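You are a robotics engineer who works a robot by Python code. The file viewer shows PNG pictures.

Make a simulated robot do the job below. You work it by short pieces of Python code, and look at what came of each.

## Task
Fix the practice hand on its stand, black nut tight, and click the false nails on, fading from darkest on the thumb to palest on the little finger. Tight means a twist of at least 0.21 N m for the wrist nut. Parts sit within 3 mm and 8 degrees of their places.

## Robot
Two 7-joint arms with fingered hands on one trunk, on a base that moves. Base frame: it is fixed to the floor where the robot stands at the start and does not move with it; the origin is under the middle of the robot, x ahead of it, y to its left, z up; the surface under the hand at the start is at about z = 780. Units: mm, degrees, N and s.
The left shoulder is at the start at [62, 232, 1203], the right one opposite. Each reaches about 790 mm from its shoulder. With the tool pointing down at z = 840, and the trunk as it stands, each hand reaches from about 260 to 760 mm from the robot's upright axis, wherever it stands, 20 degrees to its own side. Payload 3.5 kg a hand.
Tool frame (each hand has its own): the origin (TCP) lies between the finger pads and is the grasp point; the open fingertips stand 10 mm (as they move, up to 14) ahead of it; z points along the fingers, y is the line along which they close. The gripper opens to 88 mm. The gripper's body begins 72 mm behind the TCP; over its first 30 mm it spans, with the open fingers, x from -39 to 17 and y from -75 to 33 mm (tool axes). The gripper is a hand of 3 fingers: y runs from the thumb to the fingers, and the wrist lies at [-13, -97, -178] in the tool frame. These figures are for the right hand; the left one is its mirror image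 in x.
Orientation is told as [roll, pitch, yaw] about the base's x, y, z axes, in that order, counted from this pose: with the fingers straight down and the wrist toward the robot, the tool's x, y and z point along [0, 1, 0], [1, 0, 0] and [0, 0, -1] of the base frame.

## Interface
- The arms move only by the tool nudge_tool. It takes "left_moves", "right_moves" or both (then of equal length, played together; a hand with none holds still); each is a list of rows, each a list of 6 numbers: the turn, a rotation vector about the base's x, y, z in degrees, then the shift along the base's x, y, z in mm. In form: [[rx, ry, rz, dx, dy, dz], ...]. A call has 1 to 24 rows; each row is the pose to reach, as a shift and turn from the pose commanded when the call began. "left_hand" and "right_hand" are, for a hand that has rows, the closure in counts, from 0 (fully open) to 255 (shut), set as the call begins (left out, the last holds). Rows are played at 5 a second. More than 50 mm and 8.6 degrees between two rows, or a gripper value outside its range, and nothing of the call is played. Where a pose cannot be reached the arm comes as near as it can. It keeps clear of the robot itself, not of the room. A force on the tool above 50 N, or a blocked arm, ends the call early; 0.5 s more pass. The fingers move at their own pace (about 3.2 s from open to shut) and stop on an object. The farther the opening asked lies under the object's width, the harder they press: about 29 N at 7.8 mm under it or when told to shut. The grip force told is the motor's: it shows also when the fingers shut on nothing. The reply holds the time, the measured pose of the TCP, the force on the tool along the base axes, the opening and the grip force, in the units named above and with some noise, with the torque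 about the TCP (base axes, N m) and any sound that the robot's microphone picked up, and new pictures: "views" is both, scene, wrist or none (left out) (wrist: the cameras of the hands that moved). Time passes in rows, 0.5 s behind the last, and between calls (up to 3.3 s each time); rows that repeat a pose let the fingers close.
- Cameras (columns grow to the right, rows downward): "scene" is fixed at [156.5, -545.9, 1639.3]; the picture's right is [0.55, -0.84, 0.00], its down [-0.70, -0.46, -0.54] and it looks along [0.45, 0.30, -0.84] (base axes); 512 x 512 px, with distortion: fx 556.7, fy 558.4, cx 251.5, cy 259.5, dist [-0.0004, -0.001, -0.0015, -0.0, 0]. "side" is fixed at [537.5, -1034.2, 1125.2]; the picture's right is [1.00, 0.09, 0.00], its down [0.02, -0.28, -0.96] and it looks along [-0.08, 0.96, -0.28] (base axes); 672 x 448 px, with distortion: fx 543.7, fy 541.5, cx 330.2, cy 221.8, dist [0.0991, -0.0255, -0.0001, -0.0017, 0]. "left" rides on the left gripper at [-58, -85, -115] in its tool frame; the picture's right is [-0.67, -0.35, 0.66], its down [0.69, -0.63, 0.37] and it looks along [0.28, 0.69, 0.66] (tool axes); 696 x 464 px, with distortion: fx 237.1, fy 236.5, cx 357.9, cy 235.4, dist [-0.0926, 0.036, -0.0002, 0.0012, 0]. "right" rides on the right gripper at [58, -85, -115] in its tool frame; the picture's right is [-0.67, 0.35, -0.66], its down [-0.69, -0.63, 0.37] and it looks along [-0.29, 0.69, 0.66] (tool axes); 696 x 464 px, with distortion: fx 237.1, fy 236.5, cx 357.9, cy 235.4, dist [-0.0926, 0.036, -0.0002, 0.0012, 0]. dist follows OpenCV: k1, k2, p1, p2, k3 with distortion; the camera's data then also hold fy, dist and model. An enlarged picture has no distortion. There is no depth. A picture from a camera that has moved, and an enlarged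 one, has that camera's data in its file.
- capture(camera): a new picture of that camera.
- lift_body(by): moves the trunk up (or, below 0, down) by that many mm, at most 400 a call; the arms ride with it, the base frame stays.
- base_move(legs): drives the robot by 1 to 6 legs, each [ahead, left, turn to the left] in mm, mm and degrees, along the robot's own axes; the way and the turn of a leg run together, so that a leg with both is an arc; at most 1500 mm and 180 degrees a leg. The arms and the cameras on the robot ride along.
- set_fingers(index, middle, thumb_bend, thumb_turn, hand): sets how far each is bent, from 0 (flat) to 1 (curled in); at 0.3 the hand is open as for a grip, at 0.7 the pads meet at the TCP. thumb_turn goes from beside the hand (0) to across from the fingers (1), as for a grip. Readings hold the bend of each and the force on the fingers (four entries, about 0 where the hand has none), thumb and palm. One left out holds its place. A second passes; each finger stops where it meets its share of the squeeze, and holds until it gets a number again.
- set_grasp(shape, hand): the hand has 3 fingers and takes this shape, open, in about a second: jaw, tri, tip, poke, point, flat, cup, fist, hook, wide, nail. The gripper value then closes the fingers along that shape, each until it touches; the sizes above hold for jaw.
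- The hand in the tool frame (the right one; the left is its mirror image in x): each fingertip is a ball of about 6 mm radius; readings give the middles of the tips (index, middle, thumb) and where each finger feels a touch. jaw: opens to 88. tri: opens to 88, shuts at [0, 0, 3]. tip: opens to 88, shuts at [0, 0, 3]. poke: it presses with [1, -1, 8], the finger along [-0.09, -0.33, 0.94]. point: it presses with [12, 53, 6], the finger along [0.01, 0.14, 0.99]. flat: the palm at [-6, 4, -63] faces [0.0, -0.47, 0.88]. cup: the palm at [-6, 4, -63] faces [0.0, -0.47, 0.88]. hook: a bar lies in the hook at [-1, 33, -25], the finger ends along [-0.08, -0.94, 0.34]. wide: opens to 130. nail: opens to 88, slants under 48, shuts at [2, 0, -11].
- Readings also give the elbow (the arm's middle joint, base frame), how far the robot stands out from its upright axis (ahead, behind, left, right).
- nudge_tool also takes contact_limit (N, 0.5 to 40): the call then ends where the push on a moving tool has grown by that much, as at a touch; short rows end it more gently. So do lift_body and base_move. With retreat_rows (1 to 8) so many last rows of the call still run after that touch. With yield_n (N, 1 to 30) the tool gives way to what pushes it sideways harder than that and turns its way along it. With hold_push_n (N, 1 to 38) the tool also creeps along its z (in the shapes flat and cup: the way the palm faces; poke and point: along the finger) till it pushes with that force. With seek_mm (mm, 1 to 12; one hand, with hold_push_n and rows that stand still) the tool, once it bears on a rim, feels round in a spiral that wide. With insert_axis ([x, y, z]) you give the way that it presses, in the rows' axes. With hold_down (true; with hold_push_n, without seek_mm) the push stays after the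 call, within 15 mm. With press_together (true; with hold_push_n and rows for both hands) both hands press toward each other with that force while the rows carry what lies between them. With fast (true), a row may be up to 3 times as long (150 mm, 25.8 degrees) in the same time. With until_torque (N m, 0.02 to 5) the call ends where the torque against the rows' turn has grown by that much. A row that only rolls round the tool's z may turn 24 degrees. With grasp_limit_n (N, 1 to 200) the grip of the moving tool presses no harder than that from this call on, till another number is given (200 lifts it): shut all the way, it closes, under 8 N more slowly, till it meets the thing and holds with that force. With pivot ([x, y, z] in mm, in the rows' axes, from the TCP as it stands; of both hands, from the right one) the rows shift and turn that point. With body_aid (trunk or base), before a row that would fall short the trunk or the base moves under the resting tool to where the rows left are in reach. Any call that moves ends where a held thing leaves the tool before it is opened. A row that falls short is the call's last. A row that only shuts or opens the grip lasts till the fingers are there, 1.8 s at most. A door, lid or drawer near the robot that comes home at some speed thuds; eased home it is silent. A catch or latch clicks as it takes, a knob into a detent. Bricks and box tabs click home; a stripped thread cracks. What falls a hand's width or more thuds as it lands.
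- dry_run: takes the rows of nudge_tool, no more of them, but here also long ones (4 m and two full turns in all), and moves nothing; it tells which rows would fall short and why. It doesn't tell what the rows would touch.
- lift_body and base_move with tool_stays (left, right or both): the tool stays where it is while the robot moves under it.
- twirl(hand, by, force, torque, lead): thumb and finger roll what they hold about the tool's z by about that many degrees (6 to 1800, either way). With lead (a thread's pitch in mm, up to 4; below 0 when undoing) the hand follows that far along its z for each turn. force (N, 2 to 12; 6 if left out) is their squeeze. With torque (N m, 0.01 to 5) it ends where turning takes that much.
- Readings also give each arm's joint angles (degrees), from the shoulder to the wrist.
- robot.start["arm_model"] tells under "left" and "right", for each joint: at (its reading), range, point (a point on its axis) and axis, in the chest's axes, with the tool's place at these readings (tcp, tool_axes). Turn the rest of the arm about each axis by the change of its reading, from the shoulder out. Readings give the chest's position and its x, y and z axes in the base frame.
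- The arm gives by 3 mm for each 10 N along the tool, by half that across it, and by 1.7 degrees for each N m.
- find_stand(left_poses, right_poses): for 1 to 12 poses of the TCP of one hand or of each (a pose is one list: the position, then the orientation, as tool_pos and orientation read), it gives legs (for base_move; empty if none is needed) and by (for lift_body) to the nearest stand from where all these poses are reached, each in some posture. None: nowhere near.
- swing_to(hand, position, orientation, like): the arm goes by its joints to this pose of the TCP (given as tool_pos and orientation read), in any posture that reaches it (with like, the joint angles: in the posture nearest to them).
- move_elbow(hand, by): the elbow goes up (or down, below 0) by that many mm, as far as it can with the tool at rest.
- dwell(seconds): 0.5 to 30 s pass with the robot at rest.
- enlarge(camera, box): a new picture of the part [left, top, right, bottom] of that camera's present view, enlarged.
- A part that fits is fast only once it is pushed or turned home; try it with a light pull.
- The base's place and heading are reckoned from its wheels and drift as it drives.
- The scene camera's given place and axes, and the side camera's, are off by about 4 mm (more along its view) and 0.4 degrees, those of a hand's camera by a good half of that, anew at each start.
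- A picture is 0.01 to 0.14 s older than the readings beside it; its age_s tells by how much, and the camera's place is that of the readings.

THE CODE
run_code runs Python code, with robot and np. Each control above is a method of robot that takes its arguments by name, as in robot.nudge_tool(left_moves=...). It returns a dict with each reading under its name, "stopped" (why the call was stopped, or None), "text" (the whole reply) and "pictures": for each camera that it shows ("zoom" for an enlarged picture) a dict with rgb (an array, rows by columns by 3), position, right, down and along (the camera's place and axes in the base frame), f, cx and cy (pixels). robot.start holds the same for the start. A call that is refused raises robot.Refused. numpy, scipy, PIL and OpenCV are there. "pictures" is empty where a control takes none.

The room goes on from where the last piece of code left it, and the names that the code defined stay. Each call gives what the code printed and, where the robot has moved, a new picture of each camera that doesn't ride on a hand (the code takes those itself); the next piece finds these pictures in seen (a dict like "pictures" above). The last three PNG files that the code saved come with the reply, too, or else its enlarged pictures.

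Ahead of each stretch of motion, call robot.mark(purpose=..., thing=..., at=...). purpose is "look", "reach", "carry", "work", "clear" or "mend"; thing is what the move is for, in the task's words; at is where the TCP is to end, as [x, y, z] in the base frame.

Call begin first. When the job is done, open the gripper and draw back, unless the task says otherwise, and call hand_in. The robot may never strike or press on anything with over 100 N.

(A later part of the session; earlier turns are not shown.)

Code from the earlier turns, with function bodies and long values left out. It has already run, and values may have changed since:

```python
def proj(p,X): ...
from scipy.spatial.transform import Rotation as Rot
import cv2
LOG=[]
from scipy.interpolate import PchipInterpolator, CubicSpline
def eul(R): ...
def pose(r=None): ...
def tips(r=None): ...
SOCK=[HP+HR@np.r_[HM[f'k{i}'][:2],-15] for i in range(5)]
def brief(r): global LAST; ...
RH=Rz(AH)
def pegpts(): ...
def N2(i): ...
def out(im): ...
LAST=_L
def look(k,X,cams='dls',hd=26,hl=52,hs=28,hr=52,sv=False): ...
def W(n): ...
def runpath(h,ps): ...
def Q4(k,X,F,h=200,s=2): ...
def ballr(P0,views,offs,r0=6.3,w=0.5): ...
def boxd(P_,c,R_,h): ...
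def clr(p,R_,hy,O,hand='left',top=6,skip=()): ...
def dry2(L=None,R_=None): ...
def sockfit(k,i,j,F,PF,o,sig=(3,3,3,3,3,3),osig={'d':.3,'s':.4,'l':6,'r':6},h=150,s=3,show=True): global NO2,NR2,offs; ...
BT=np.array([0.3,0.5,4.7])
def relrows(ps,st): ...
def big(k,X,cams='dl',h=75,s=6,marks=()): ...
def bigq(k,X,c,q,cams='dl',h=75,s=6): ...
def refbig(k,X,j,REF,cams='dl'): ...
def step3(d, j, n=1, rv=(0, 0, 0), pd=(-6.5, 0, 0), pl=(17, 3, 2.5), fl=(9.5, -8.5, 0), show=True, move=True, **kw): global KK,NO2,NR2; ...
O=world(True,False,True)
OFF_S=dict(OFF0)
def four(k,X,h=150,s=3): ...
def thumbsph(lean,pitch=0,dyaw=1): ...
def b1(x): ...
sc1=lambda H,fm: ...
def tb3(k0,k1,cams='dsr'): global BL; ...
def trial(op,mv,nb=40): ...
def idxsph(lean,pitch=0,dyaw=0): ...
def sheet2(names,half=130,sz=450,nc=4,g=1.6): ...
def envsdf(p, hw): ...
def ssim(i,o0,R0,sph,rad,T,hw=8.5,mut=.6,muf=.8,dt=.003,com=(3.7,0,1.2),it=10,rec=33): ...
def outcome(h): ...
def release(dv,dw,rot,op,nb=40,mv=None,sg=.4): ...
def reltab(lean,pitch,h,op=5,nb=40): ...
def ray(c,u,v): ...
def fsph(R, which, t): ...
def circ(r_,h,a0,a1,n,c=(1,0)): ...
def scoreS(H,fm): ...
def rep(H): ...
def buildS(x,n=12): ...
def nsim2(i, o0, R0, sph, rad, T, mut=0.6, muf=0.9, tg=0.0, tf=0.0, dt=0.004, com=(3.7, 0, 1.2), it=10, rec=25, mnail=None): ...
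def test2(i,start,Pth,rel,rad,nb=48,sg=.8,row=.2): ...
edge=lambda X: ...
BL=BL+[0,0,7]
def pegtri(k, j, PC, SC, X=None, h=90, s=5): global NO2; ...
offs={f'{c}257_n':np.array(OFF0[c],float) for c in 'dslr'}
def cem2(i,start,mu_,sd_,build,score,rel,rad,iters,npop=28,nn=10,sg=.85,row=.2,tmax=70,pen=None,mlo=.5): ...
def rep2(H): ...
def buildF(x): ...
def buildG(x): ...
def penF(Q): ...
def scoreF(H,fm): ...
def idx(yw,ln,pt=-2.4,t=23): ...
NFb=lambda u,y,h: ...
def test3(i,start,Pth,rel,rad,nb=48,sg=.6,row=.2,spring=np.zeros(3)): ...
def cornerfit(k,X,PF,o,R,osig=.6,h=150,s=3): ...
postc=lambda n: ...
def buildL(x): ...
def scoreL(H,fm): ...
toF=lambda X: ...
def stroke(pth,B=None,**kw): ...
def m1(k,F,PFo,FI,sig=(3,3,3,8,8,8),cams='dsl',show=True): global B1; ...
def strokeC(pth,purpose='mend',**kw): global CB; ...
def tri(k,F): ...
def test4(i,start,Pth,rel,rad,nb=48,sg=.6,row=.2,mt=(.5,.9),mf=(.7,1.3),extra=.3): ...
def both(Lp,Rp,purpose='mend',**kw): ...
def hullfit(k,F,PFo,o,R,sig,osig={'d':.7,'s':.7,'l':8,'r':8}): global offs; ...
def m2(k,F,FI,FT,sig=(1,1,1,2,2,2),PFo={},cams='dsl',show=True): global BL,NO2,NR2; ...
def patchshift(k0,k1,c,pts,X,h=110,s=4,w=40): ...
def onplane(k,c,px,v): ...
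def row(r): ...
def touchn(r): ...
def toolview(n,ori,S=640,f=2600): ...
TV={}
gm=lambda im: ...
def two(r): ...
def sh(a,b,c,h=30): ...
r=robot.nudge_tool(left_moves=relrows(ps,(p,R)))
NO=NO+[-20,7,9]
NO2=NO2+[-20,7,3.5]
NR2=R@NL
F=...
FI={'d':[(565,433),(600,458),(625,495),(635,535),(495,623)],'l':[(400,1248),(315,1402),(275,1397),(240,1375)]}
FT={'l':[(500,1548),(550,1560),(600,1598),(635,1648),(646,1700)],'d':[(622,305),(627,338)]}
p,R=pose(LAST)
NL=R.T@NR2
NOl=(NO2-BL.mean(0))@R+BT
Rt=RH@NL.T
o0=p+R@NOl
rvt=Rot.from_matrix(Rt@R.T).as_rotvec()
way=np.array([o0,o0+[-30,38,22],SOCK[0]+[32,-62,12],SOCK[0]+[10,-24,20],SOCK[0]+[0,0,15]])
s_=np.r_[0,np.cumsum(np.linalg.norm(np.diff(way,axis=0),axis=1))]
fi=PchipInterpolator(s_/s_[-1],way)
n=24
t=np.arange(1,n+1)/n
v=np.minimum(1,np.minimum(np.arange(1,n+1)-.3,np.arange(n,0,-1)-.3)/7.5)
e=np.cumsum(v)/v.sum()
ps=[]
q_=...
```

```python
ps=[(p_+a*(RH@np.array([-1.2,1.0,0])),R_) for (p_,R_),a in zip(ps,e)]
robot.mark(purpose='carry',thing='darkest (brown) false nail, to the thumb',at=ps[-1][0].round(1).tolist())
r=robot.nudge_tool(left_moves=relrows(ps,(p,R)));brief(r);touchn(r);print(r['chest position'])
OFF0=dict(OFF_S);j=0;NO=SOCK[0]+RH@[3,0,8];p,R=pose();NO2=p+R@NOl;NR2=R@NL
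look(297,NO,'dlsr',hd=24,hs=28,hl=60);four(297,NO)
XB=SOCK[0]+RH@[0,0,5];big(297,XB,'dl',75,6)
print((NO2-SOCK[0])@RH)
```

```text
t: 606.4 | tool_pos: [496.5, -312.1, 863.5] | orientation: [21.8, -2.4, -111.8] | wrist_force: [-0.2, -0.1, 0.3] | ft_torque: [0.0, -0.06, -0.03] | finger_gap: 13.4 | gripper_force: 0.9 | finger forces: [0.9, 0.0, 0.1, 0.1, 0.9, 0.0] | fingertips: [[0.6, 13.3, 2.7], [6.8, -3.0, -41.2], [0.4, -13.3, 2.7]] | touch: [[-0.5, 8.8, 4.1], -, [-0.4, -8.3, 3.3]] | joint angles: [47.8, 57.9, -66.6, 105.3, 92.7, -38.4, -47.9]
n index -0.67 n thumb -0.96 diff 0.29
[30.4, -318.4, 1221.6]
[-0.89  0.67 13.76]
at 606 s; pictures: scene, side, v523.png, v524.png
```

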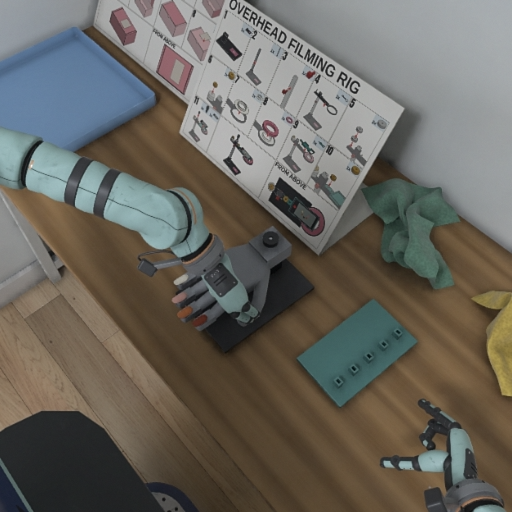

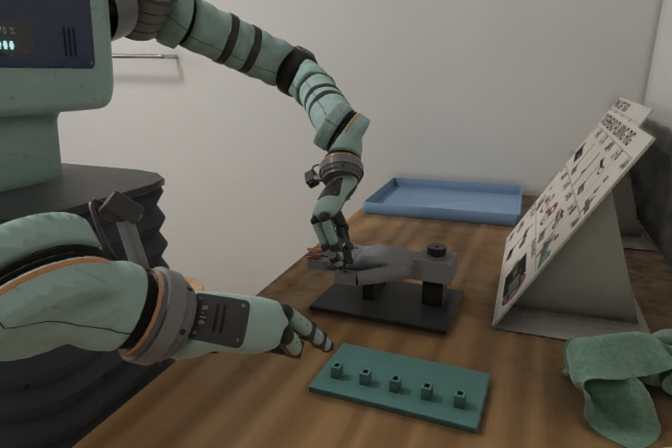

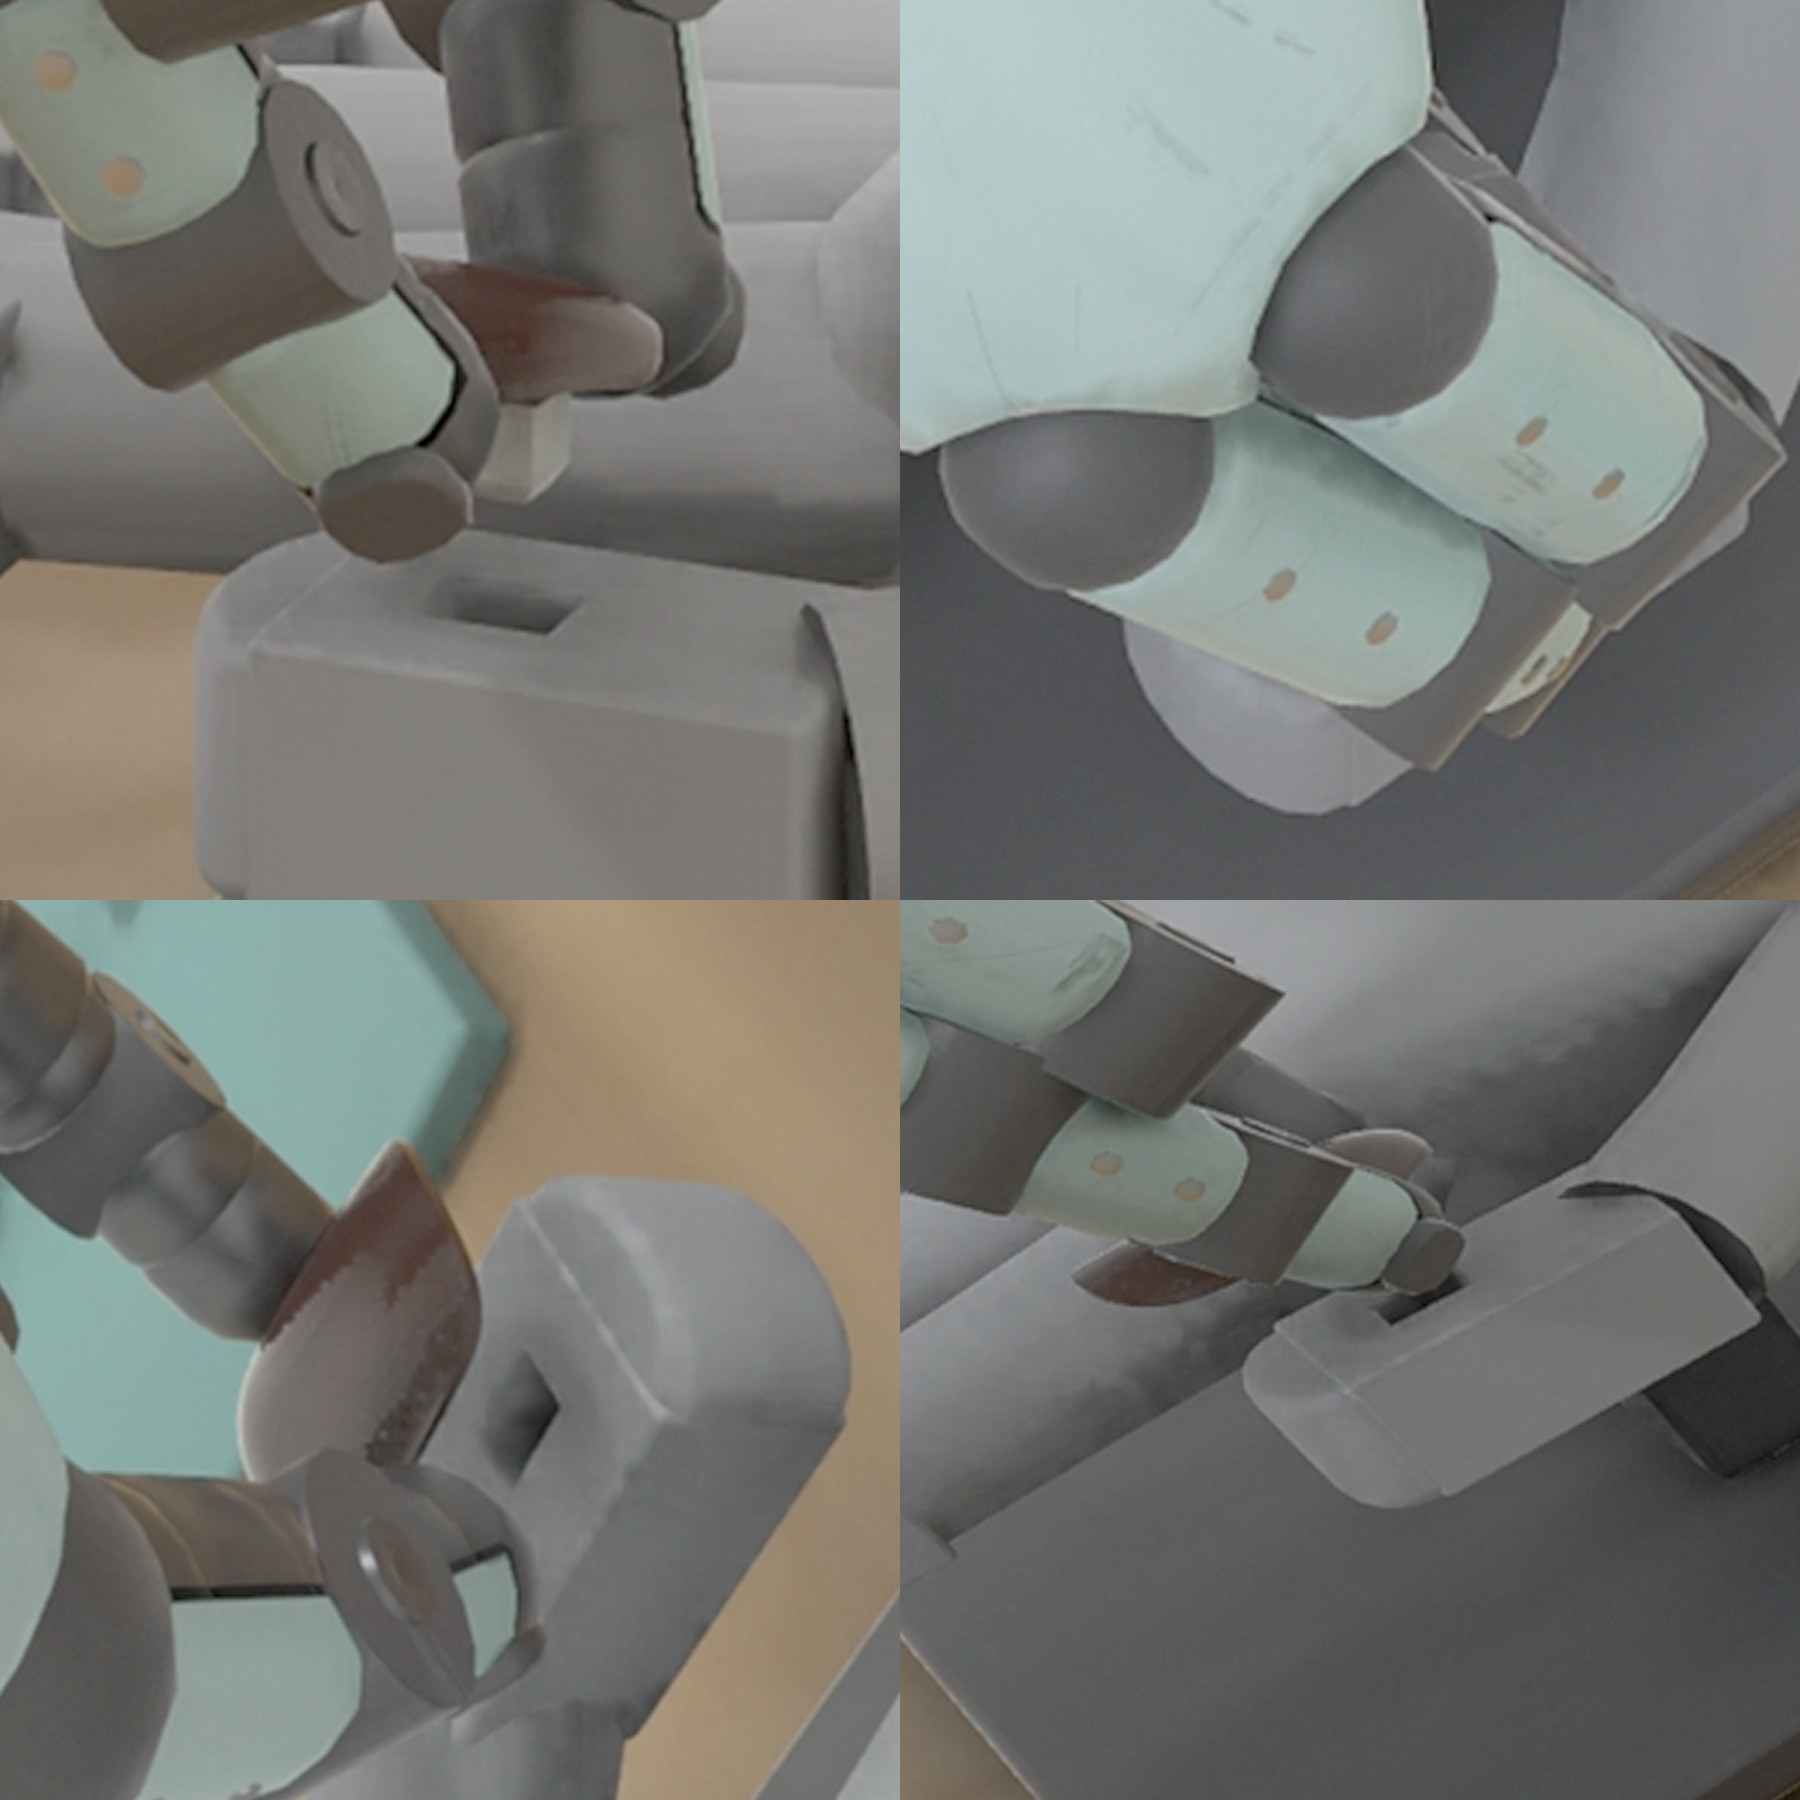

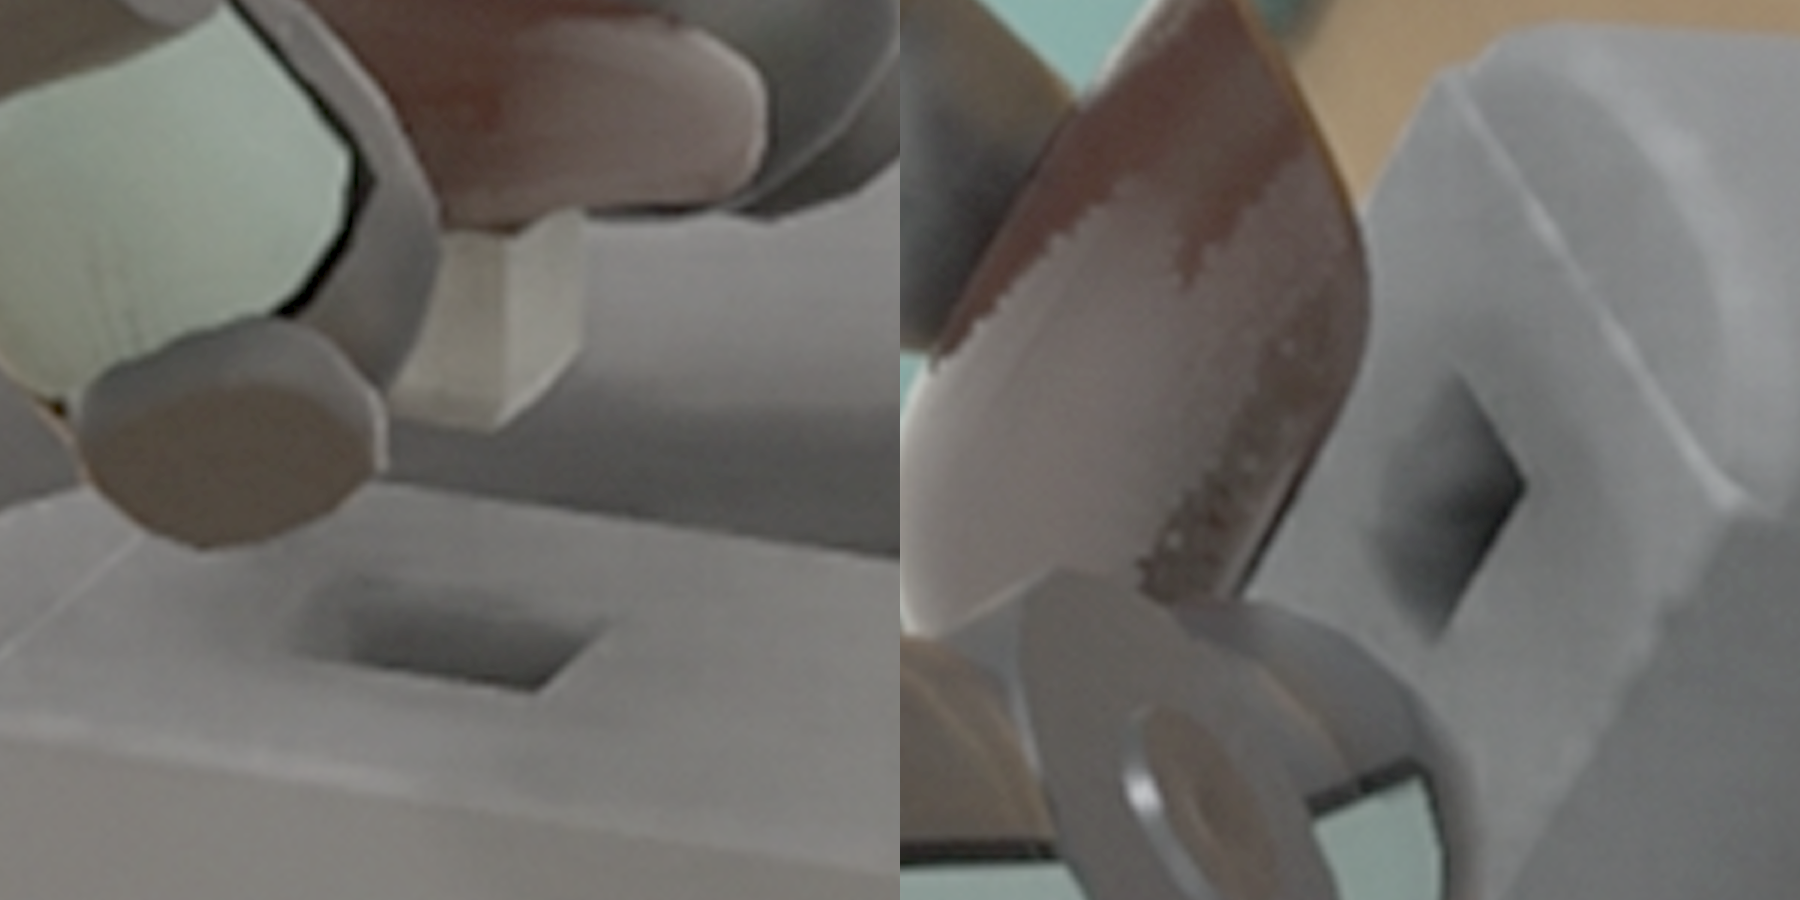

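```python
k=297
o=refbig(k,XB,0,{'d':[((540,694),(-3.6,2.5)),((615,622),(-3.6,-2.5))],'l':[((1528,487),(3.6,-2.5)),((1458,372),(3.6,2.5)),((1435,645),(-3.6,-2.5))]})
qr=Q4(k,NO,{'r':[(1392,1324),(1470,1283)]},150,3)['r297_n'];dr=qr-proj(W('r297_n'),SOCK[0]+np.array([[3.6,2.5,0],[-3.6,2.5,0]])@RH.T);print(dr);o['r']=dr.mean(0)
F={'d':[(420,258),(480,264),(540,278),(600,294),(640,310),(660,335),(662,365),(645,388),(600,393)],
'l':[(395,1139),(375,1158),(350,1192),(330,1222),(295,1285),(262,1345),(243,1390),(237,1430),(242,1470),(415,1158),(450,1222),(474,1275),(481,1315),(473,1360),(447,1412),(422,1455)],
'r':[(1074,1277),(1090,1297),(1130,1307),(1180,1302),(1230,1283),(1100,1257),(1340,1137),(1380,1129),(1415,1133),(1431,1148),(1420,1170)]}
PF_={'d':[(571,410),(571,455),(550,487),(527,502),(490,499)]}
sockfit(k,2,0,F,PF_,o,osig={'d':.3,'s':.4,'l':1.,'r':1.});KK=k;print(offs)
FI={'d':[(440,305),(478,355),(498,400),(492,450),(270,462),(305,500)],'l':[(325,1208),(255,1339),(215,1333),(185,1315)],'r':[(1425,1190),(1443,1208),(1340,1289),(1370,1288)]}
FT={'d':[(727,280),(715,330),(680,370)],'l':[(425,1466),(470,1485),(510,1525),(532,1570),(535,1610)]}
tp=tips();bi=ballr(tp[0],Q4(k,NO,FI,150,3),offs,5.72,2.5);bt=ballr(tp[2],Q4(k,NO,FT,150,3),offs,6.42,2.5);BL=np.array([bi[0],bt[0]]);print(bi[1:],bt[1:],(BL-NO2)@NR2,(BL-NO2)@RH)
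```

```text
d [-0.62  0.47] [0.24 0.48]
l [-5.92 10.15] [0.42 0.74]
[[ -6.53 -32.88]
 [ -7.46 -31.67]]
nail [ 0.81  0.13 -1.03  2.   -0.84 -2.83] peg tip [ 0.91  0.33 -7.02] cost 17.6 {'d297_n': [-0.6, 0.5], 'l297_n': [-5.9, 9.4], 'r297_n': [-6.8, -31.9]}
IN SOCKET origin [-0.08  0.79 12.73] peg tip [0.01 1.01 6.74] rpy [ 2.14 -0.77 -3.01]
TCP [ 0.94  0.47 19.15] nail in tool [-1.44  0.01  6.35]
{'d297_n': array([-0.56,  0.46]), 'l297_n': array([-5.94,  9.38]), 'r297_n': array([ -6.78, -31.94])}
(np.float64(5.74), np.float64(0.53)) (np.float64(6.41), np.float64(0.23)) [[  0.31  13.25   1.85]
 [  0.4  -13.7    1.76]] [[  0.97  13.14   2.35]
 [ -0.34 -13.76   1.26]]
at 606 s; pictures: v525.png
```

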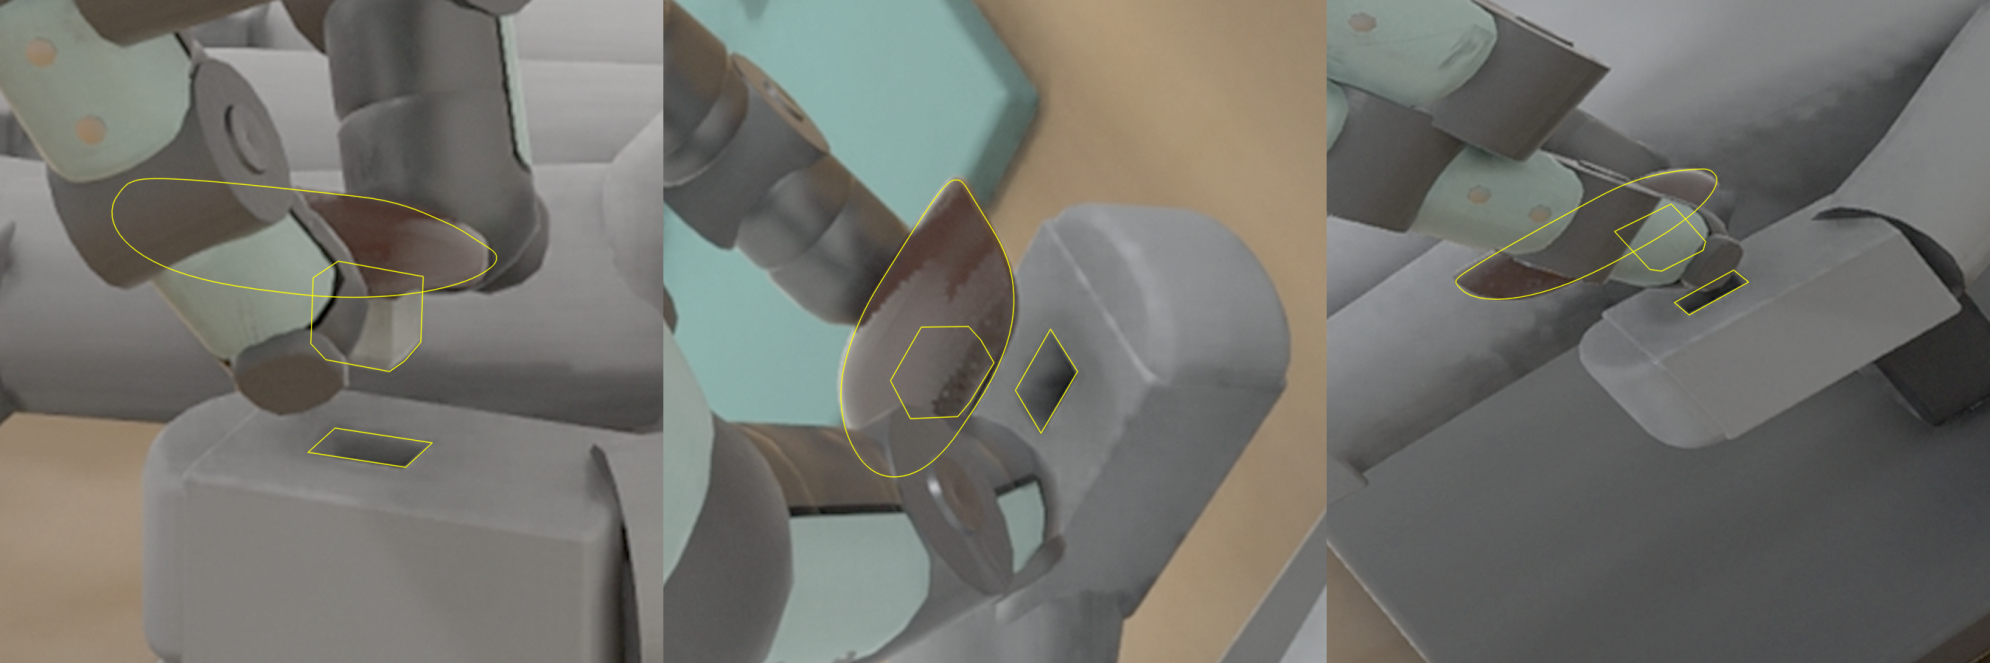

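```python
robot.mark(purpose='carry',thing='darkest (brown) false nail, into the thumb socket',at=(pose()[0]+[0,0,-9.5]).round(1).tolist())
step3([0,-1.1,-2.4],0,4,(-1.5,.4,3.5),pd=(-6.5,0,2.5));touchn(LAST);print(LAST['chest position'])
look(KK,NO,'r');four(KK,NO)
```

```text
t: 607.6 | tool_pos: [495.8, -312.0, 862.4] | orientation: [22.1, -0.6, -108.5] | wrist_force: [0.6, 0.6, 0.6] | ft_torque: [0.03, 0.0, -0.01] | finger_gap: 13.4 | gripper_force: 0.5 | finger forces: [0.9, 0.0, 0.0, 0.0, 0.9, 0.0] | fingertips: [[0.6, 13.3, 2.7], [6.8, -3.0, -41.2], [0.4, -13.3, 2.7]] | touch: [[-1.1, 7.7, 4.5], -, [-0.6, -7.8, 2.8]] | joint angles: [47.6, 57.9, -66.9, 107.5, 82.9, -38.8, -36.8]
k 298 q 0.81 0.93 0.93 res 11.6 shift [-0.02  4.57 -0.54] origin [-0.1   5.36 12.19] tip [-0.06  5.43  6.19]
n index -1.26 n thumb -0.57 diff -0.69
[30.5, -318.5, 1221.6]
at 608 s; pictures: scene, side, v526.png, v527.png
```

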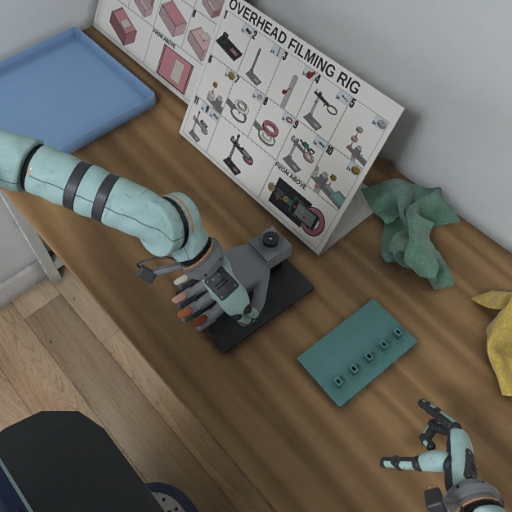

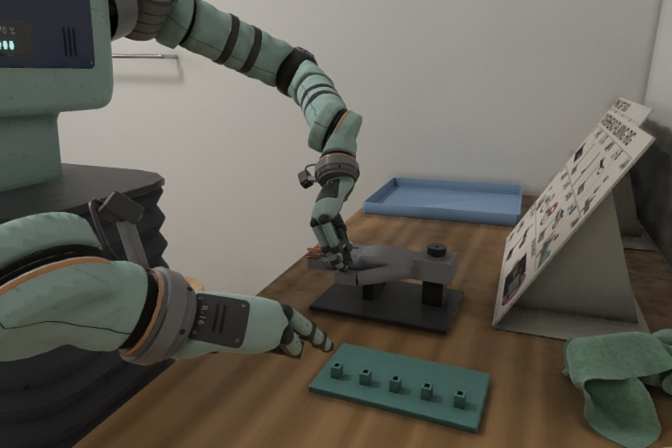

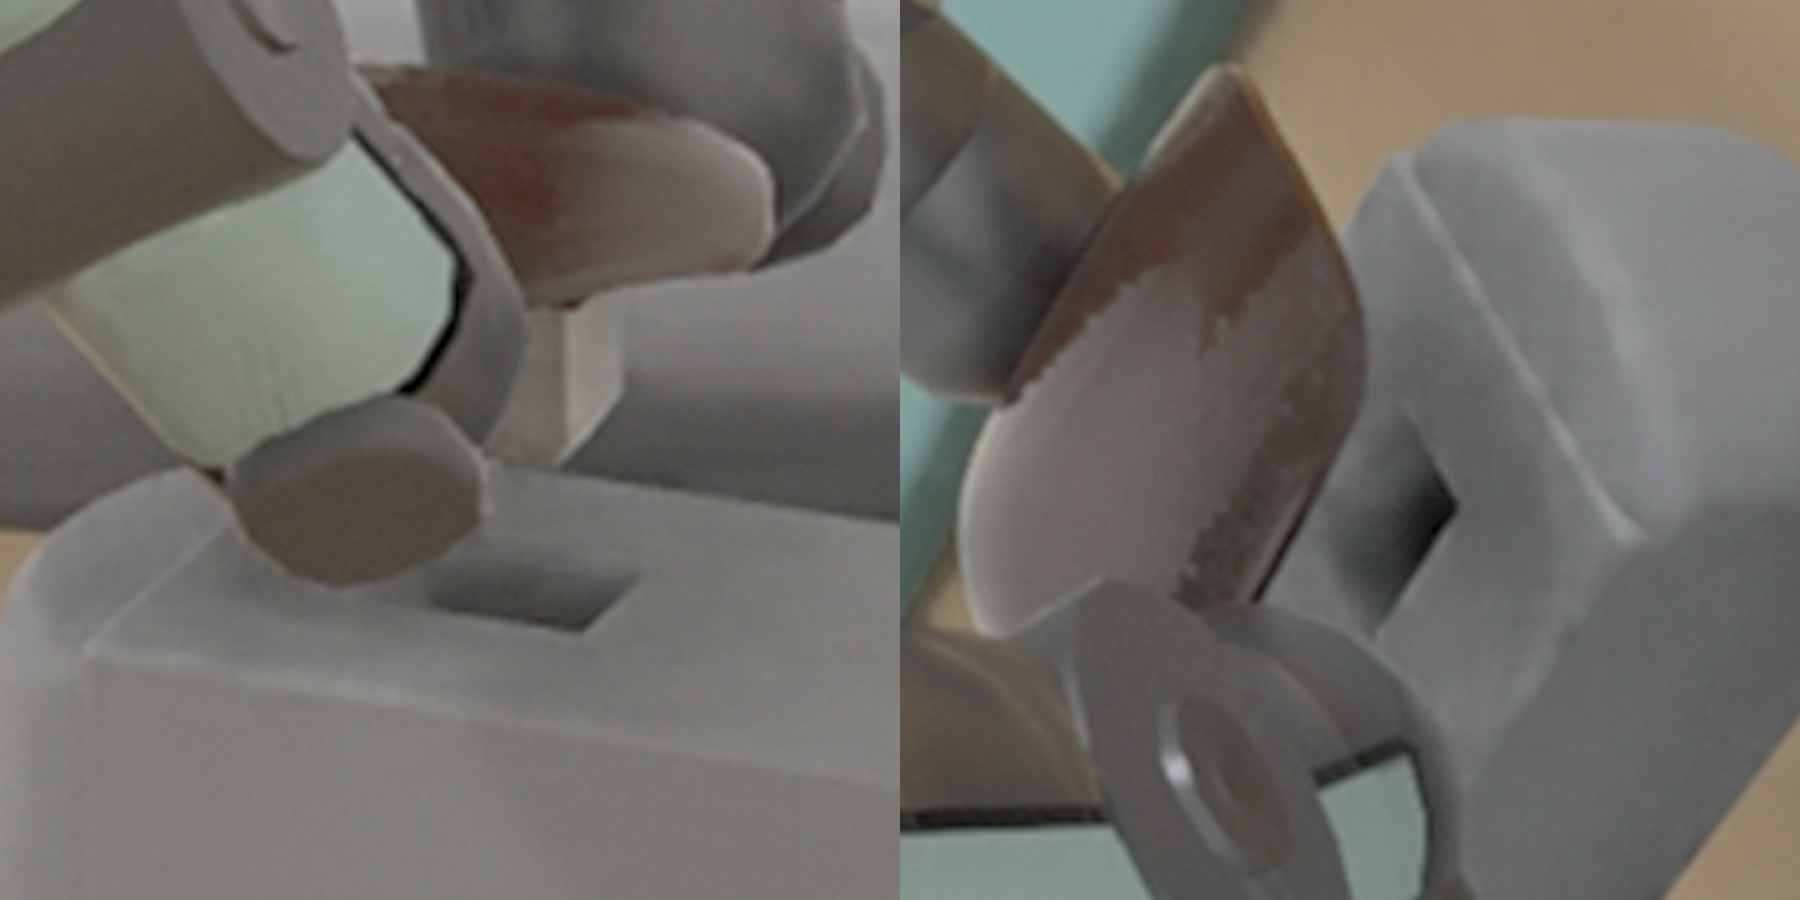

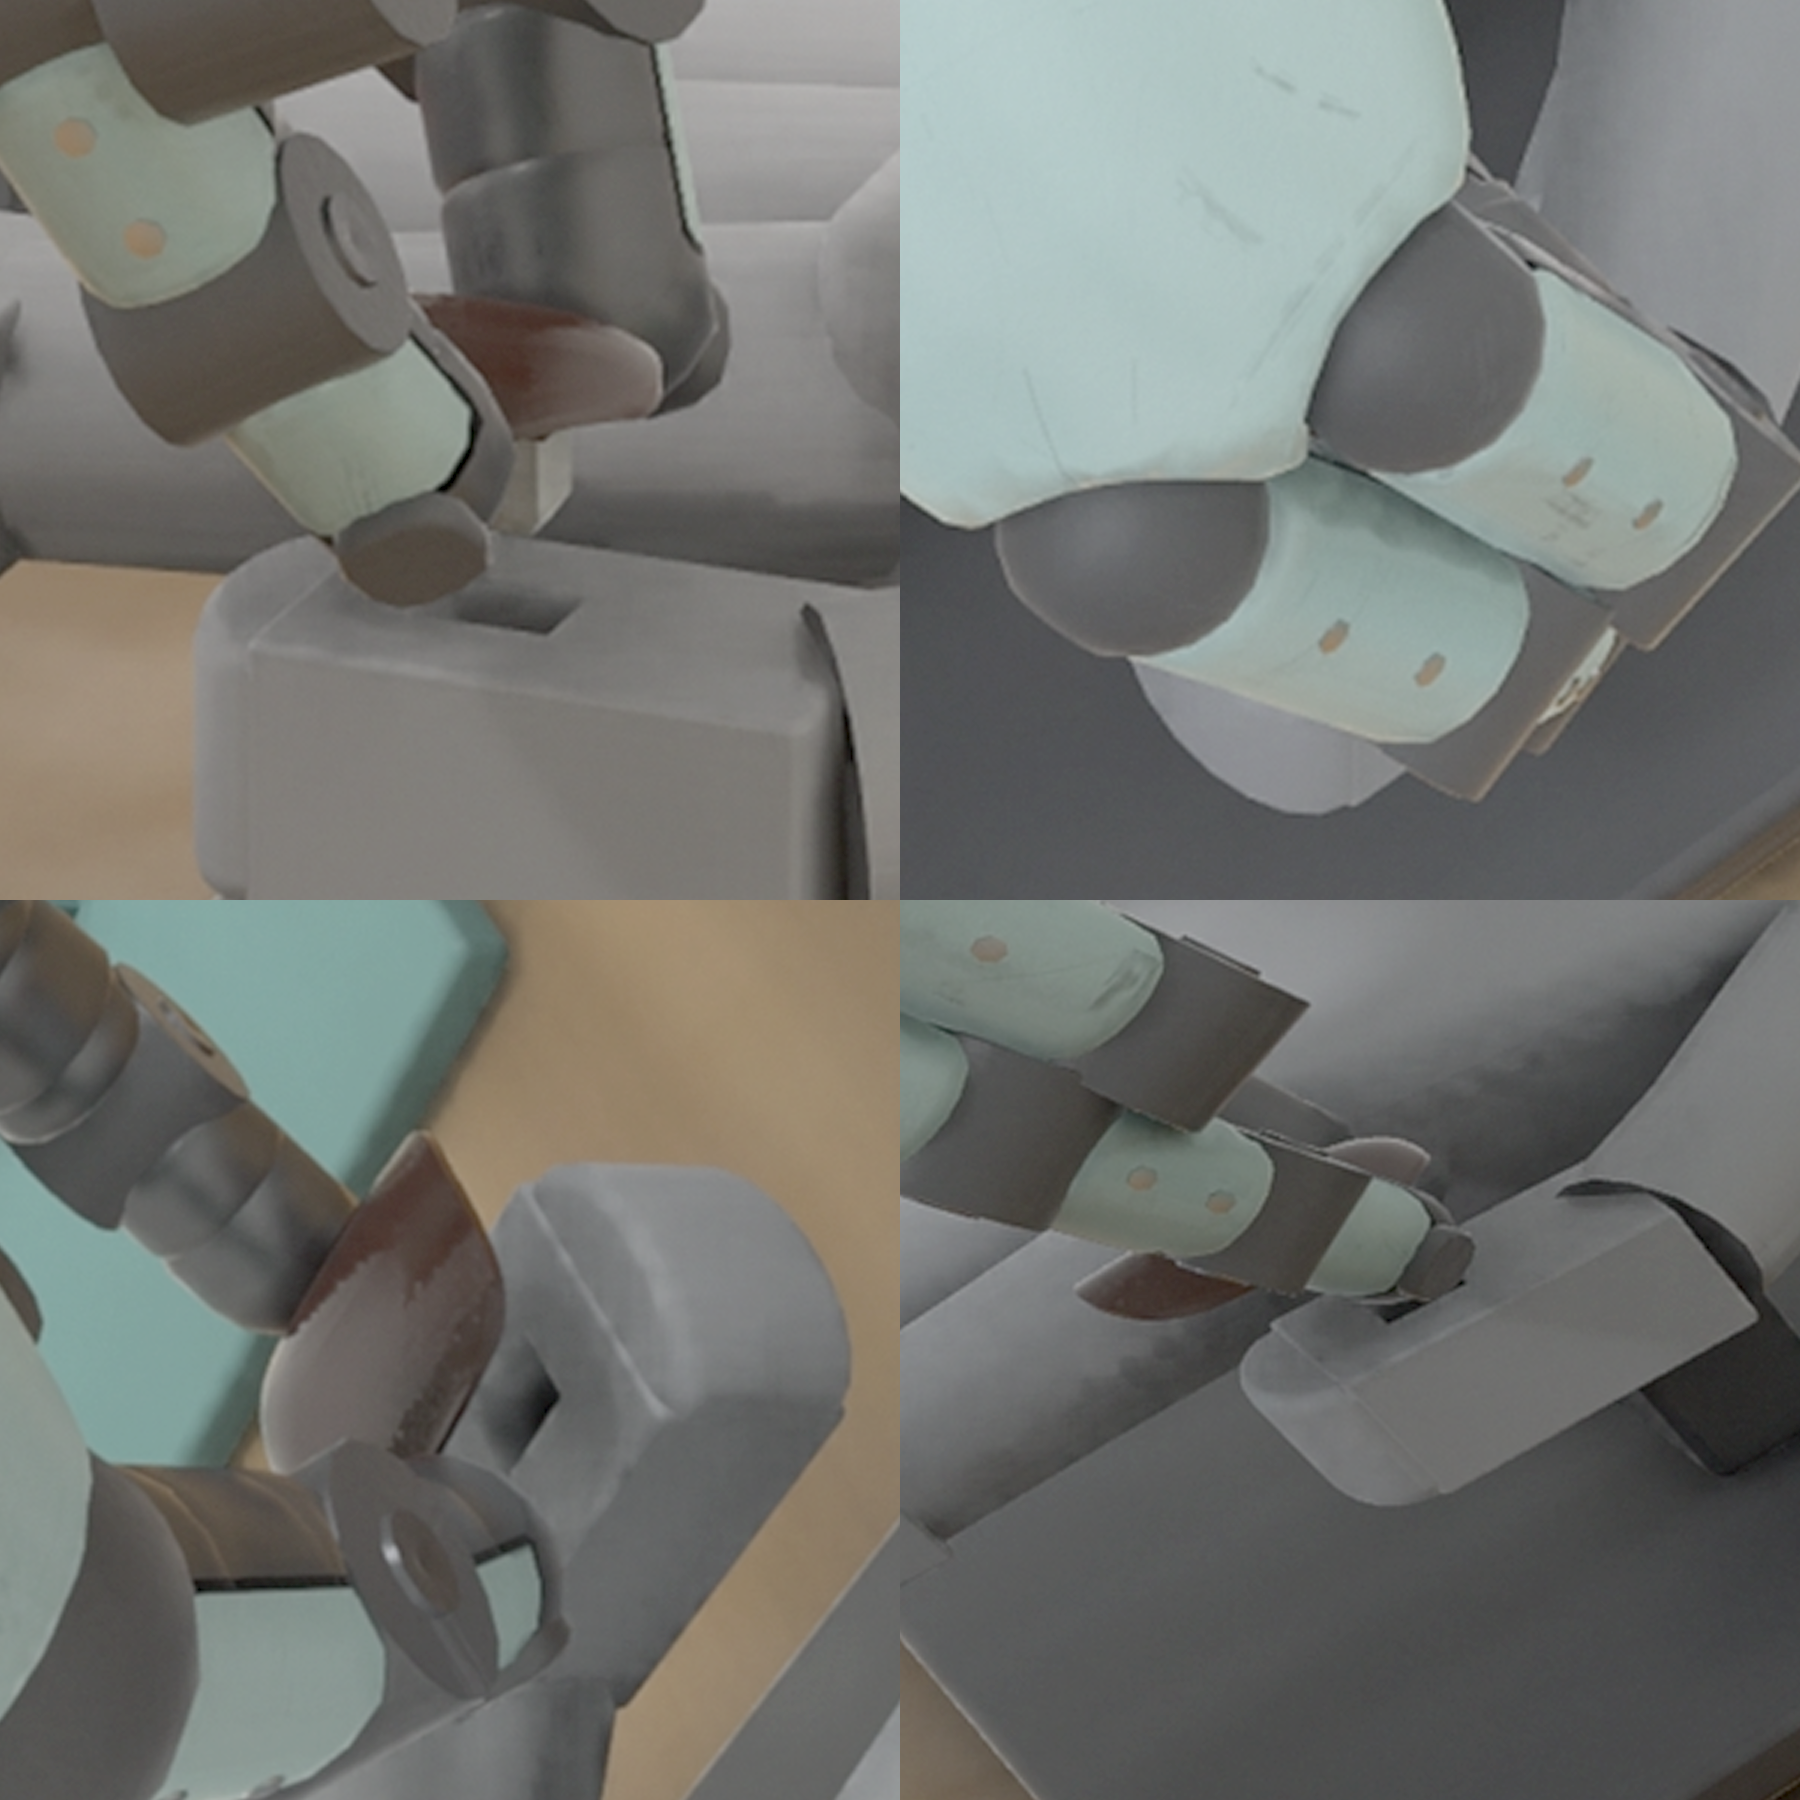

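```python
def ref90(k,REF,j=0):
    X=SOCK[j]+RH@[2,0,4];o={}
    for c,L in REF.items():
        d=bigq(k,X,c,[a[0] for a in L],'dl',90,5)-proj(W(f'{c}{k}_n'),np.array([SOCK[j]+RH@[*a[1],0] for a in L]));o[c]=d.mean(0);print(c,d.mean(0),d.std(0))
    return o
k=298;NO2=SOCK[0]+RH@[0,0,10.8]
o=ref90(k,{'d':[((583,632),(-3.6,2.5)),((643,571),(-3.6,-2.5))],'l':[((1461,507),(3.6,-2.5)),((1402,408),(3.6,2.5)),((1378,637),(-3.6,-2.5))]})
qr=Q4(k,NO,{'r':[(1389,1322),(1467,1281)]},150,3)[f'r{k}_n'];dr=qr-proj(W(f'r{k}_n'),SOCK[0]+np.array([[3.6,2.5,0],[-3.6,2.5,0]])@RH.T);o['r']=dr.mean(0)
F={'d':[(420,296),(470,295),(530,306),(595,322),(635,338),(658,362),(663,392),(650,416),(610,423)],
'l':[(418,1130),(398,1147),(375,1178),(352,1215),(318,1275),(287,1335),(267,1380),(261,1420),(266,1460),(437,1148),(472,1212),(498,1266),(505,1306),(497,1350),(471,1402),(446,1445)],
'r':[(1076,1292),(1095,1308),(1135,1320),(1185,1318),(1235,1300),(1105,1266),(1340,1145),(1380,1137),(1412,1141),(1429,1156),(1420,1177)]}
PF_={'d':[(572,440),(572,485),(553,515),(533,533),(505,531)]}
sockfit(k,2,0,F,PF_,o,osig={'d':.3,'s':.4,'l':1.,'r':1.});KK=k
```

```text
d [-1.27  0.11] [0.01 0.58]
l [-4.82  7.45] [0.2  0.26]
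nail [-0.13  0.76  0.2   0.72  0.39  0.74] peg tip [-0.17  0.83 -5.8 ] cost 23.6 {'d298_n': [-1.1, 0.2], 'l298_n': [-5.3, 6.5], 'r298_n': [-9.1, -32.6]}
IN SOCKET origin [-0.14  0.75 11.01] peg tip [-0.14  0.9   5.01] rpy [ 1.35 -0.02  1.25]
TCP [ 2.04  0.4  18.  ] nail in tool [-0.62  0.27  7.3 ]
at 608 s; pictures: v528.png
```

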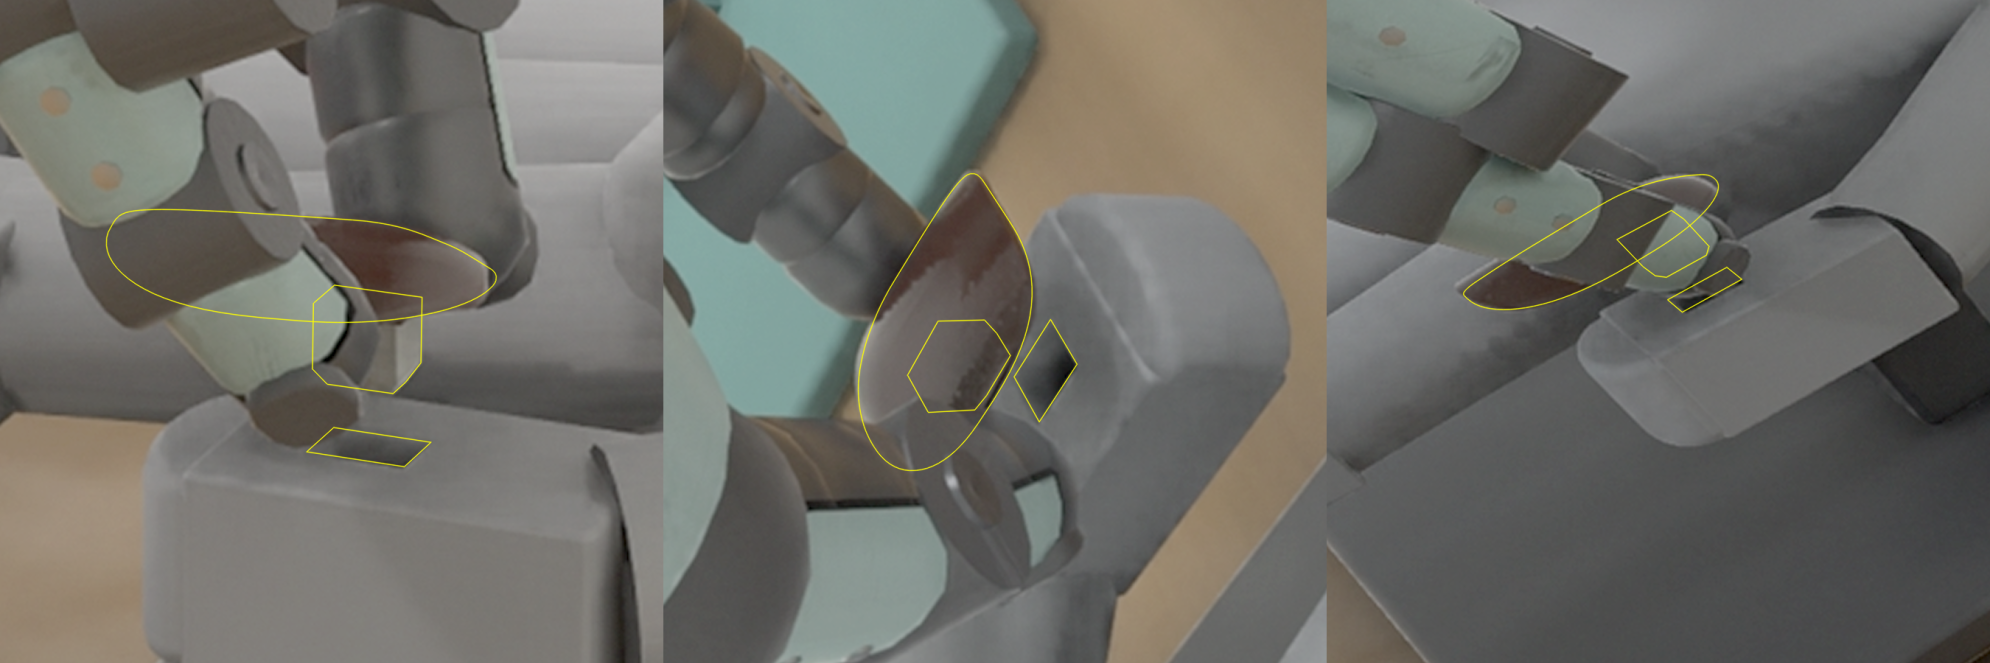

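```python
step3([0.1,-1.3,-2.7],0,3,(0,0,0),pd=(-6.5,0,2.5),fl=(9.5,-8.5,0));touchn(LAST);print(LAST['chest position'])
look(KK,NO,'r');four(KK,NO)
```

```text
t: 608.2 | tool_pos: [497.4, -310.7, 859.5] | orientation: [22.1, -0.6, -108.5] | wrist_force: [-0.3, -0.3, 0.0] | ft_torque: [0.01, -0.03, 0.02] | finger_gap: 13.4 | gripper_force: 1.2 | finger forces: [0.9, 0.1, 0.0, 0.0, 0.9, 0.1] | fingertips: [[0.6, 13.3, 2.7], [6.8, -3.0, -41.2], [0.4, -13.3, 2.7]] | touch: [[-1.2, 8.9, 3.9], -, [-0.5, -7.7, 3.2]] | joint angles: [47.3, 57.9, -67.0, 107.2, 83.2, -38.4, -37.6]
k 299 q 0.94 0.79 0.82 res 3.03 shift [ 0.14  0.17 -1.34] origin [-0.    0.93  9.68] tip [-0.    1.07  3.68]
n index -0.74 n thumb -0.9 diff 0.16
[30.4, -318.4, 1221.6]
at 608 s; pictures: scene, side, v529.png, v530.png
```

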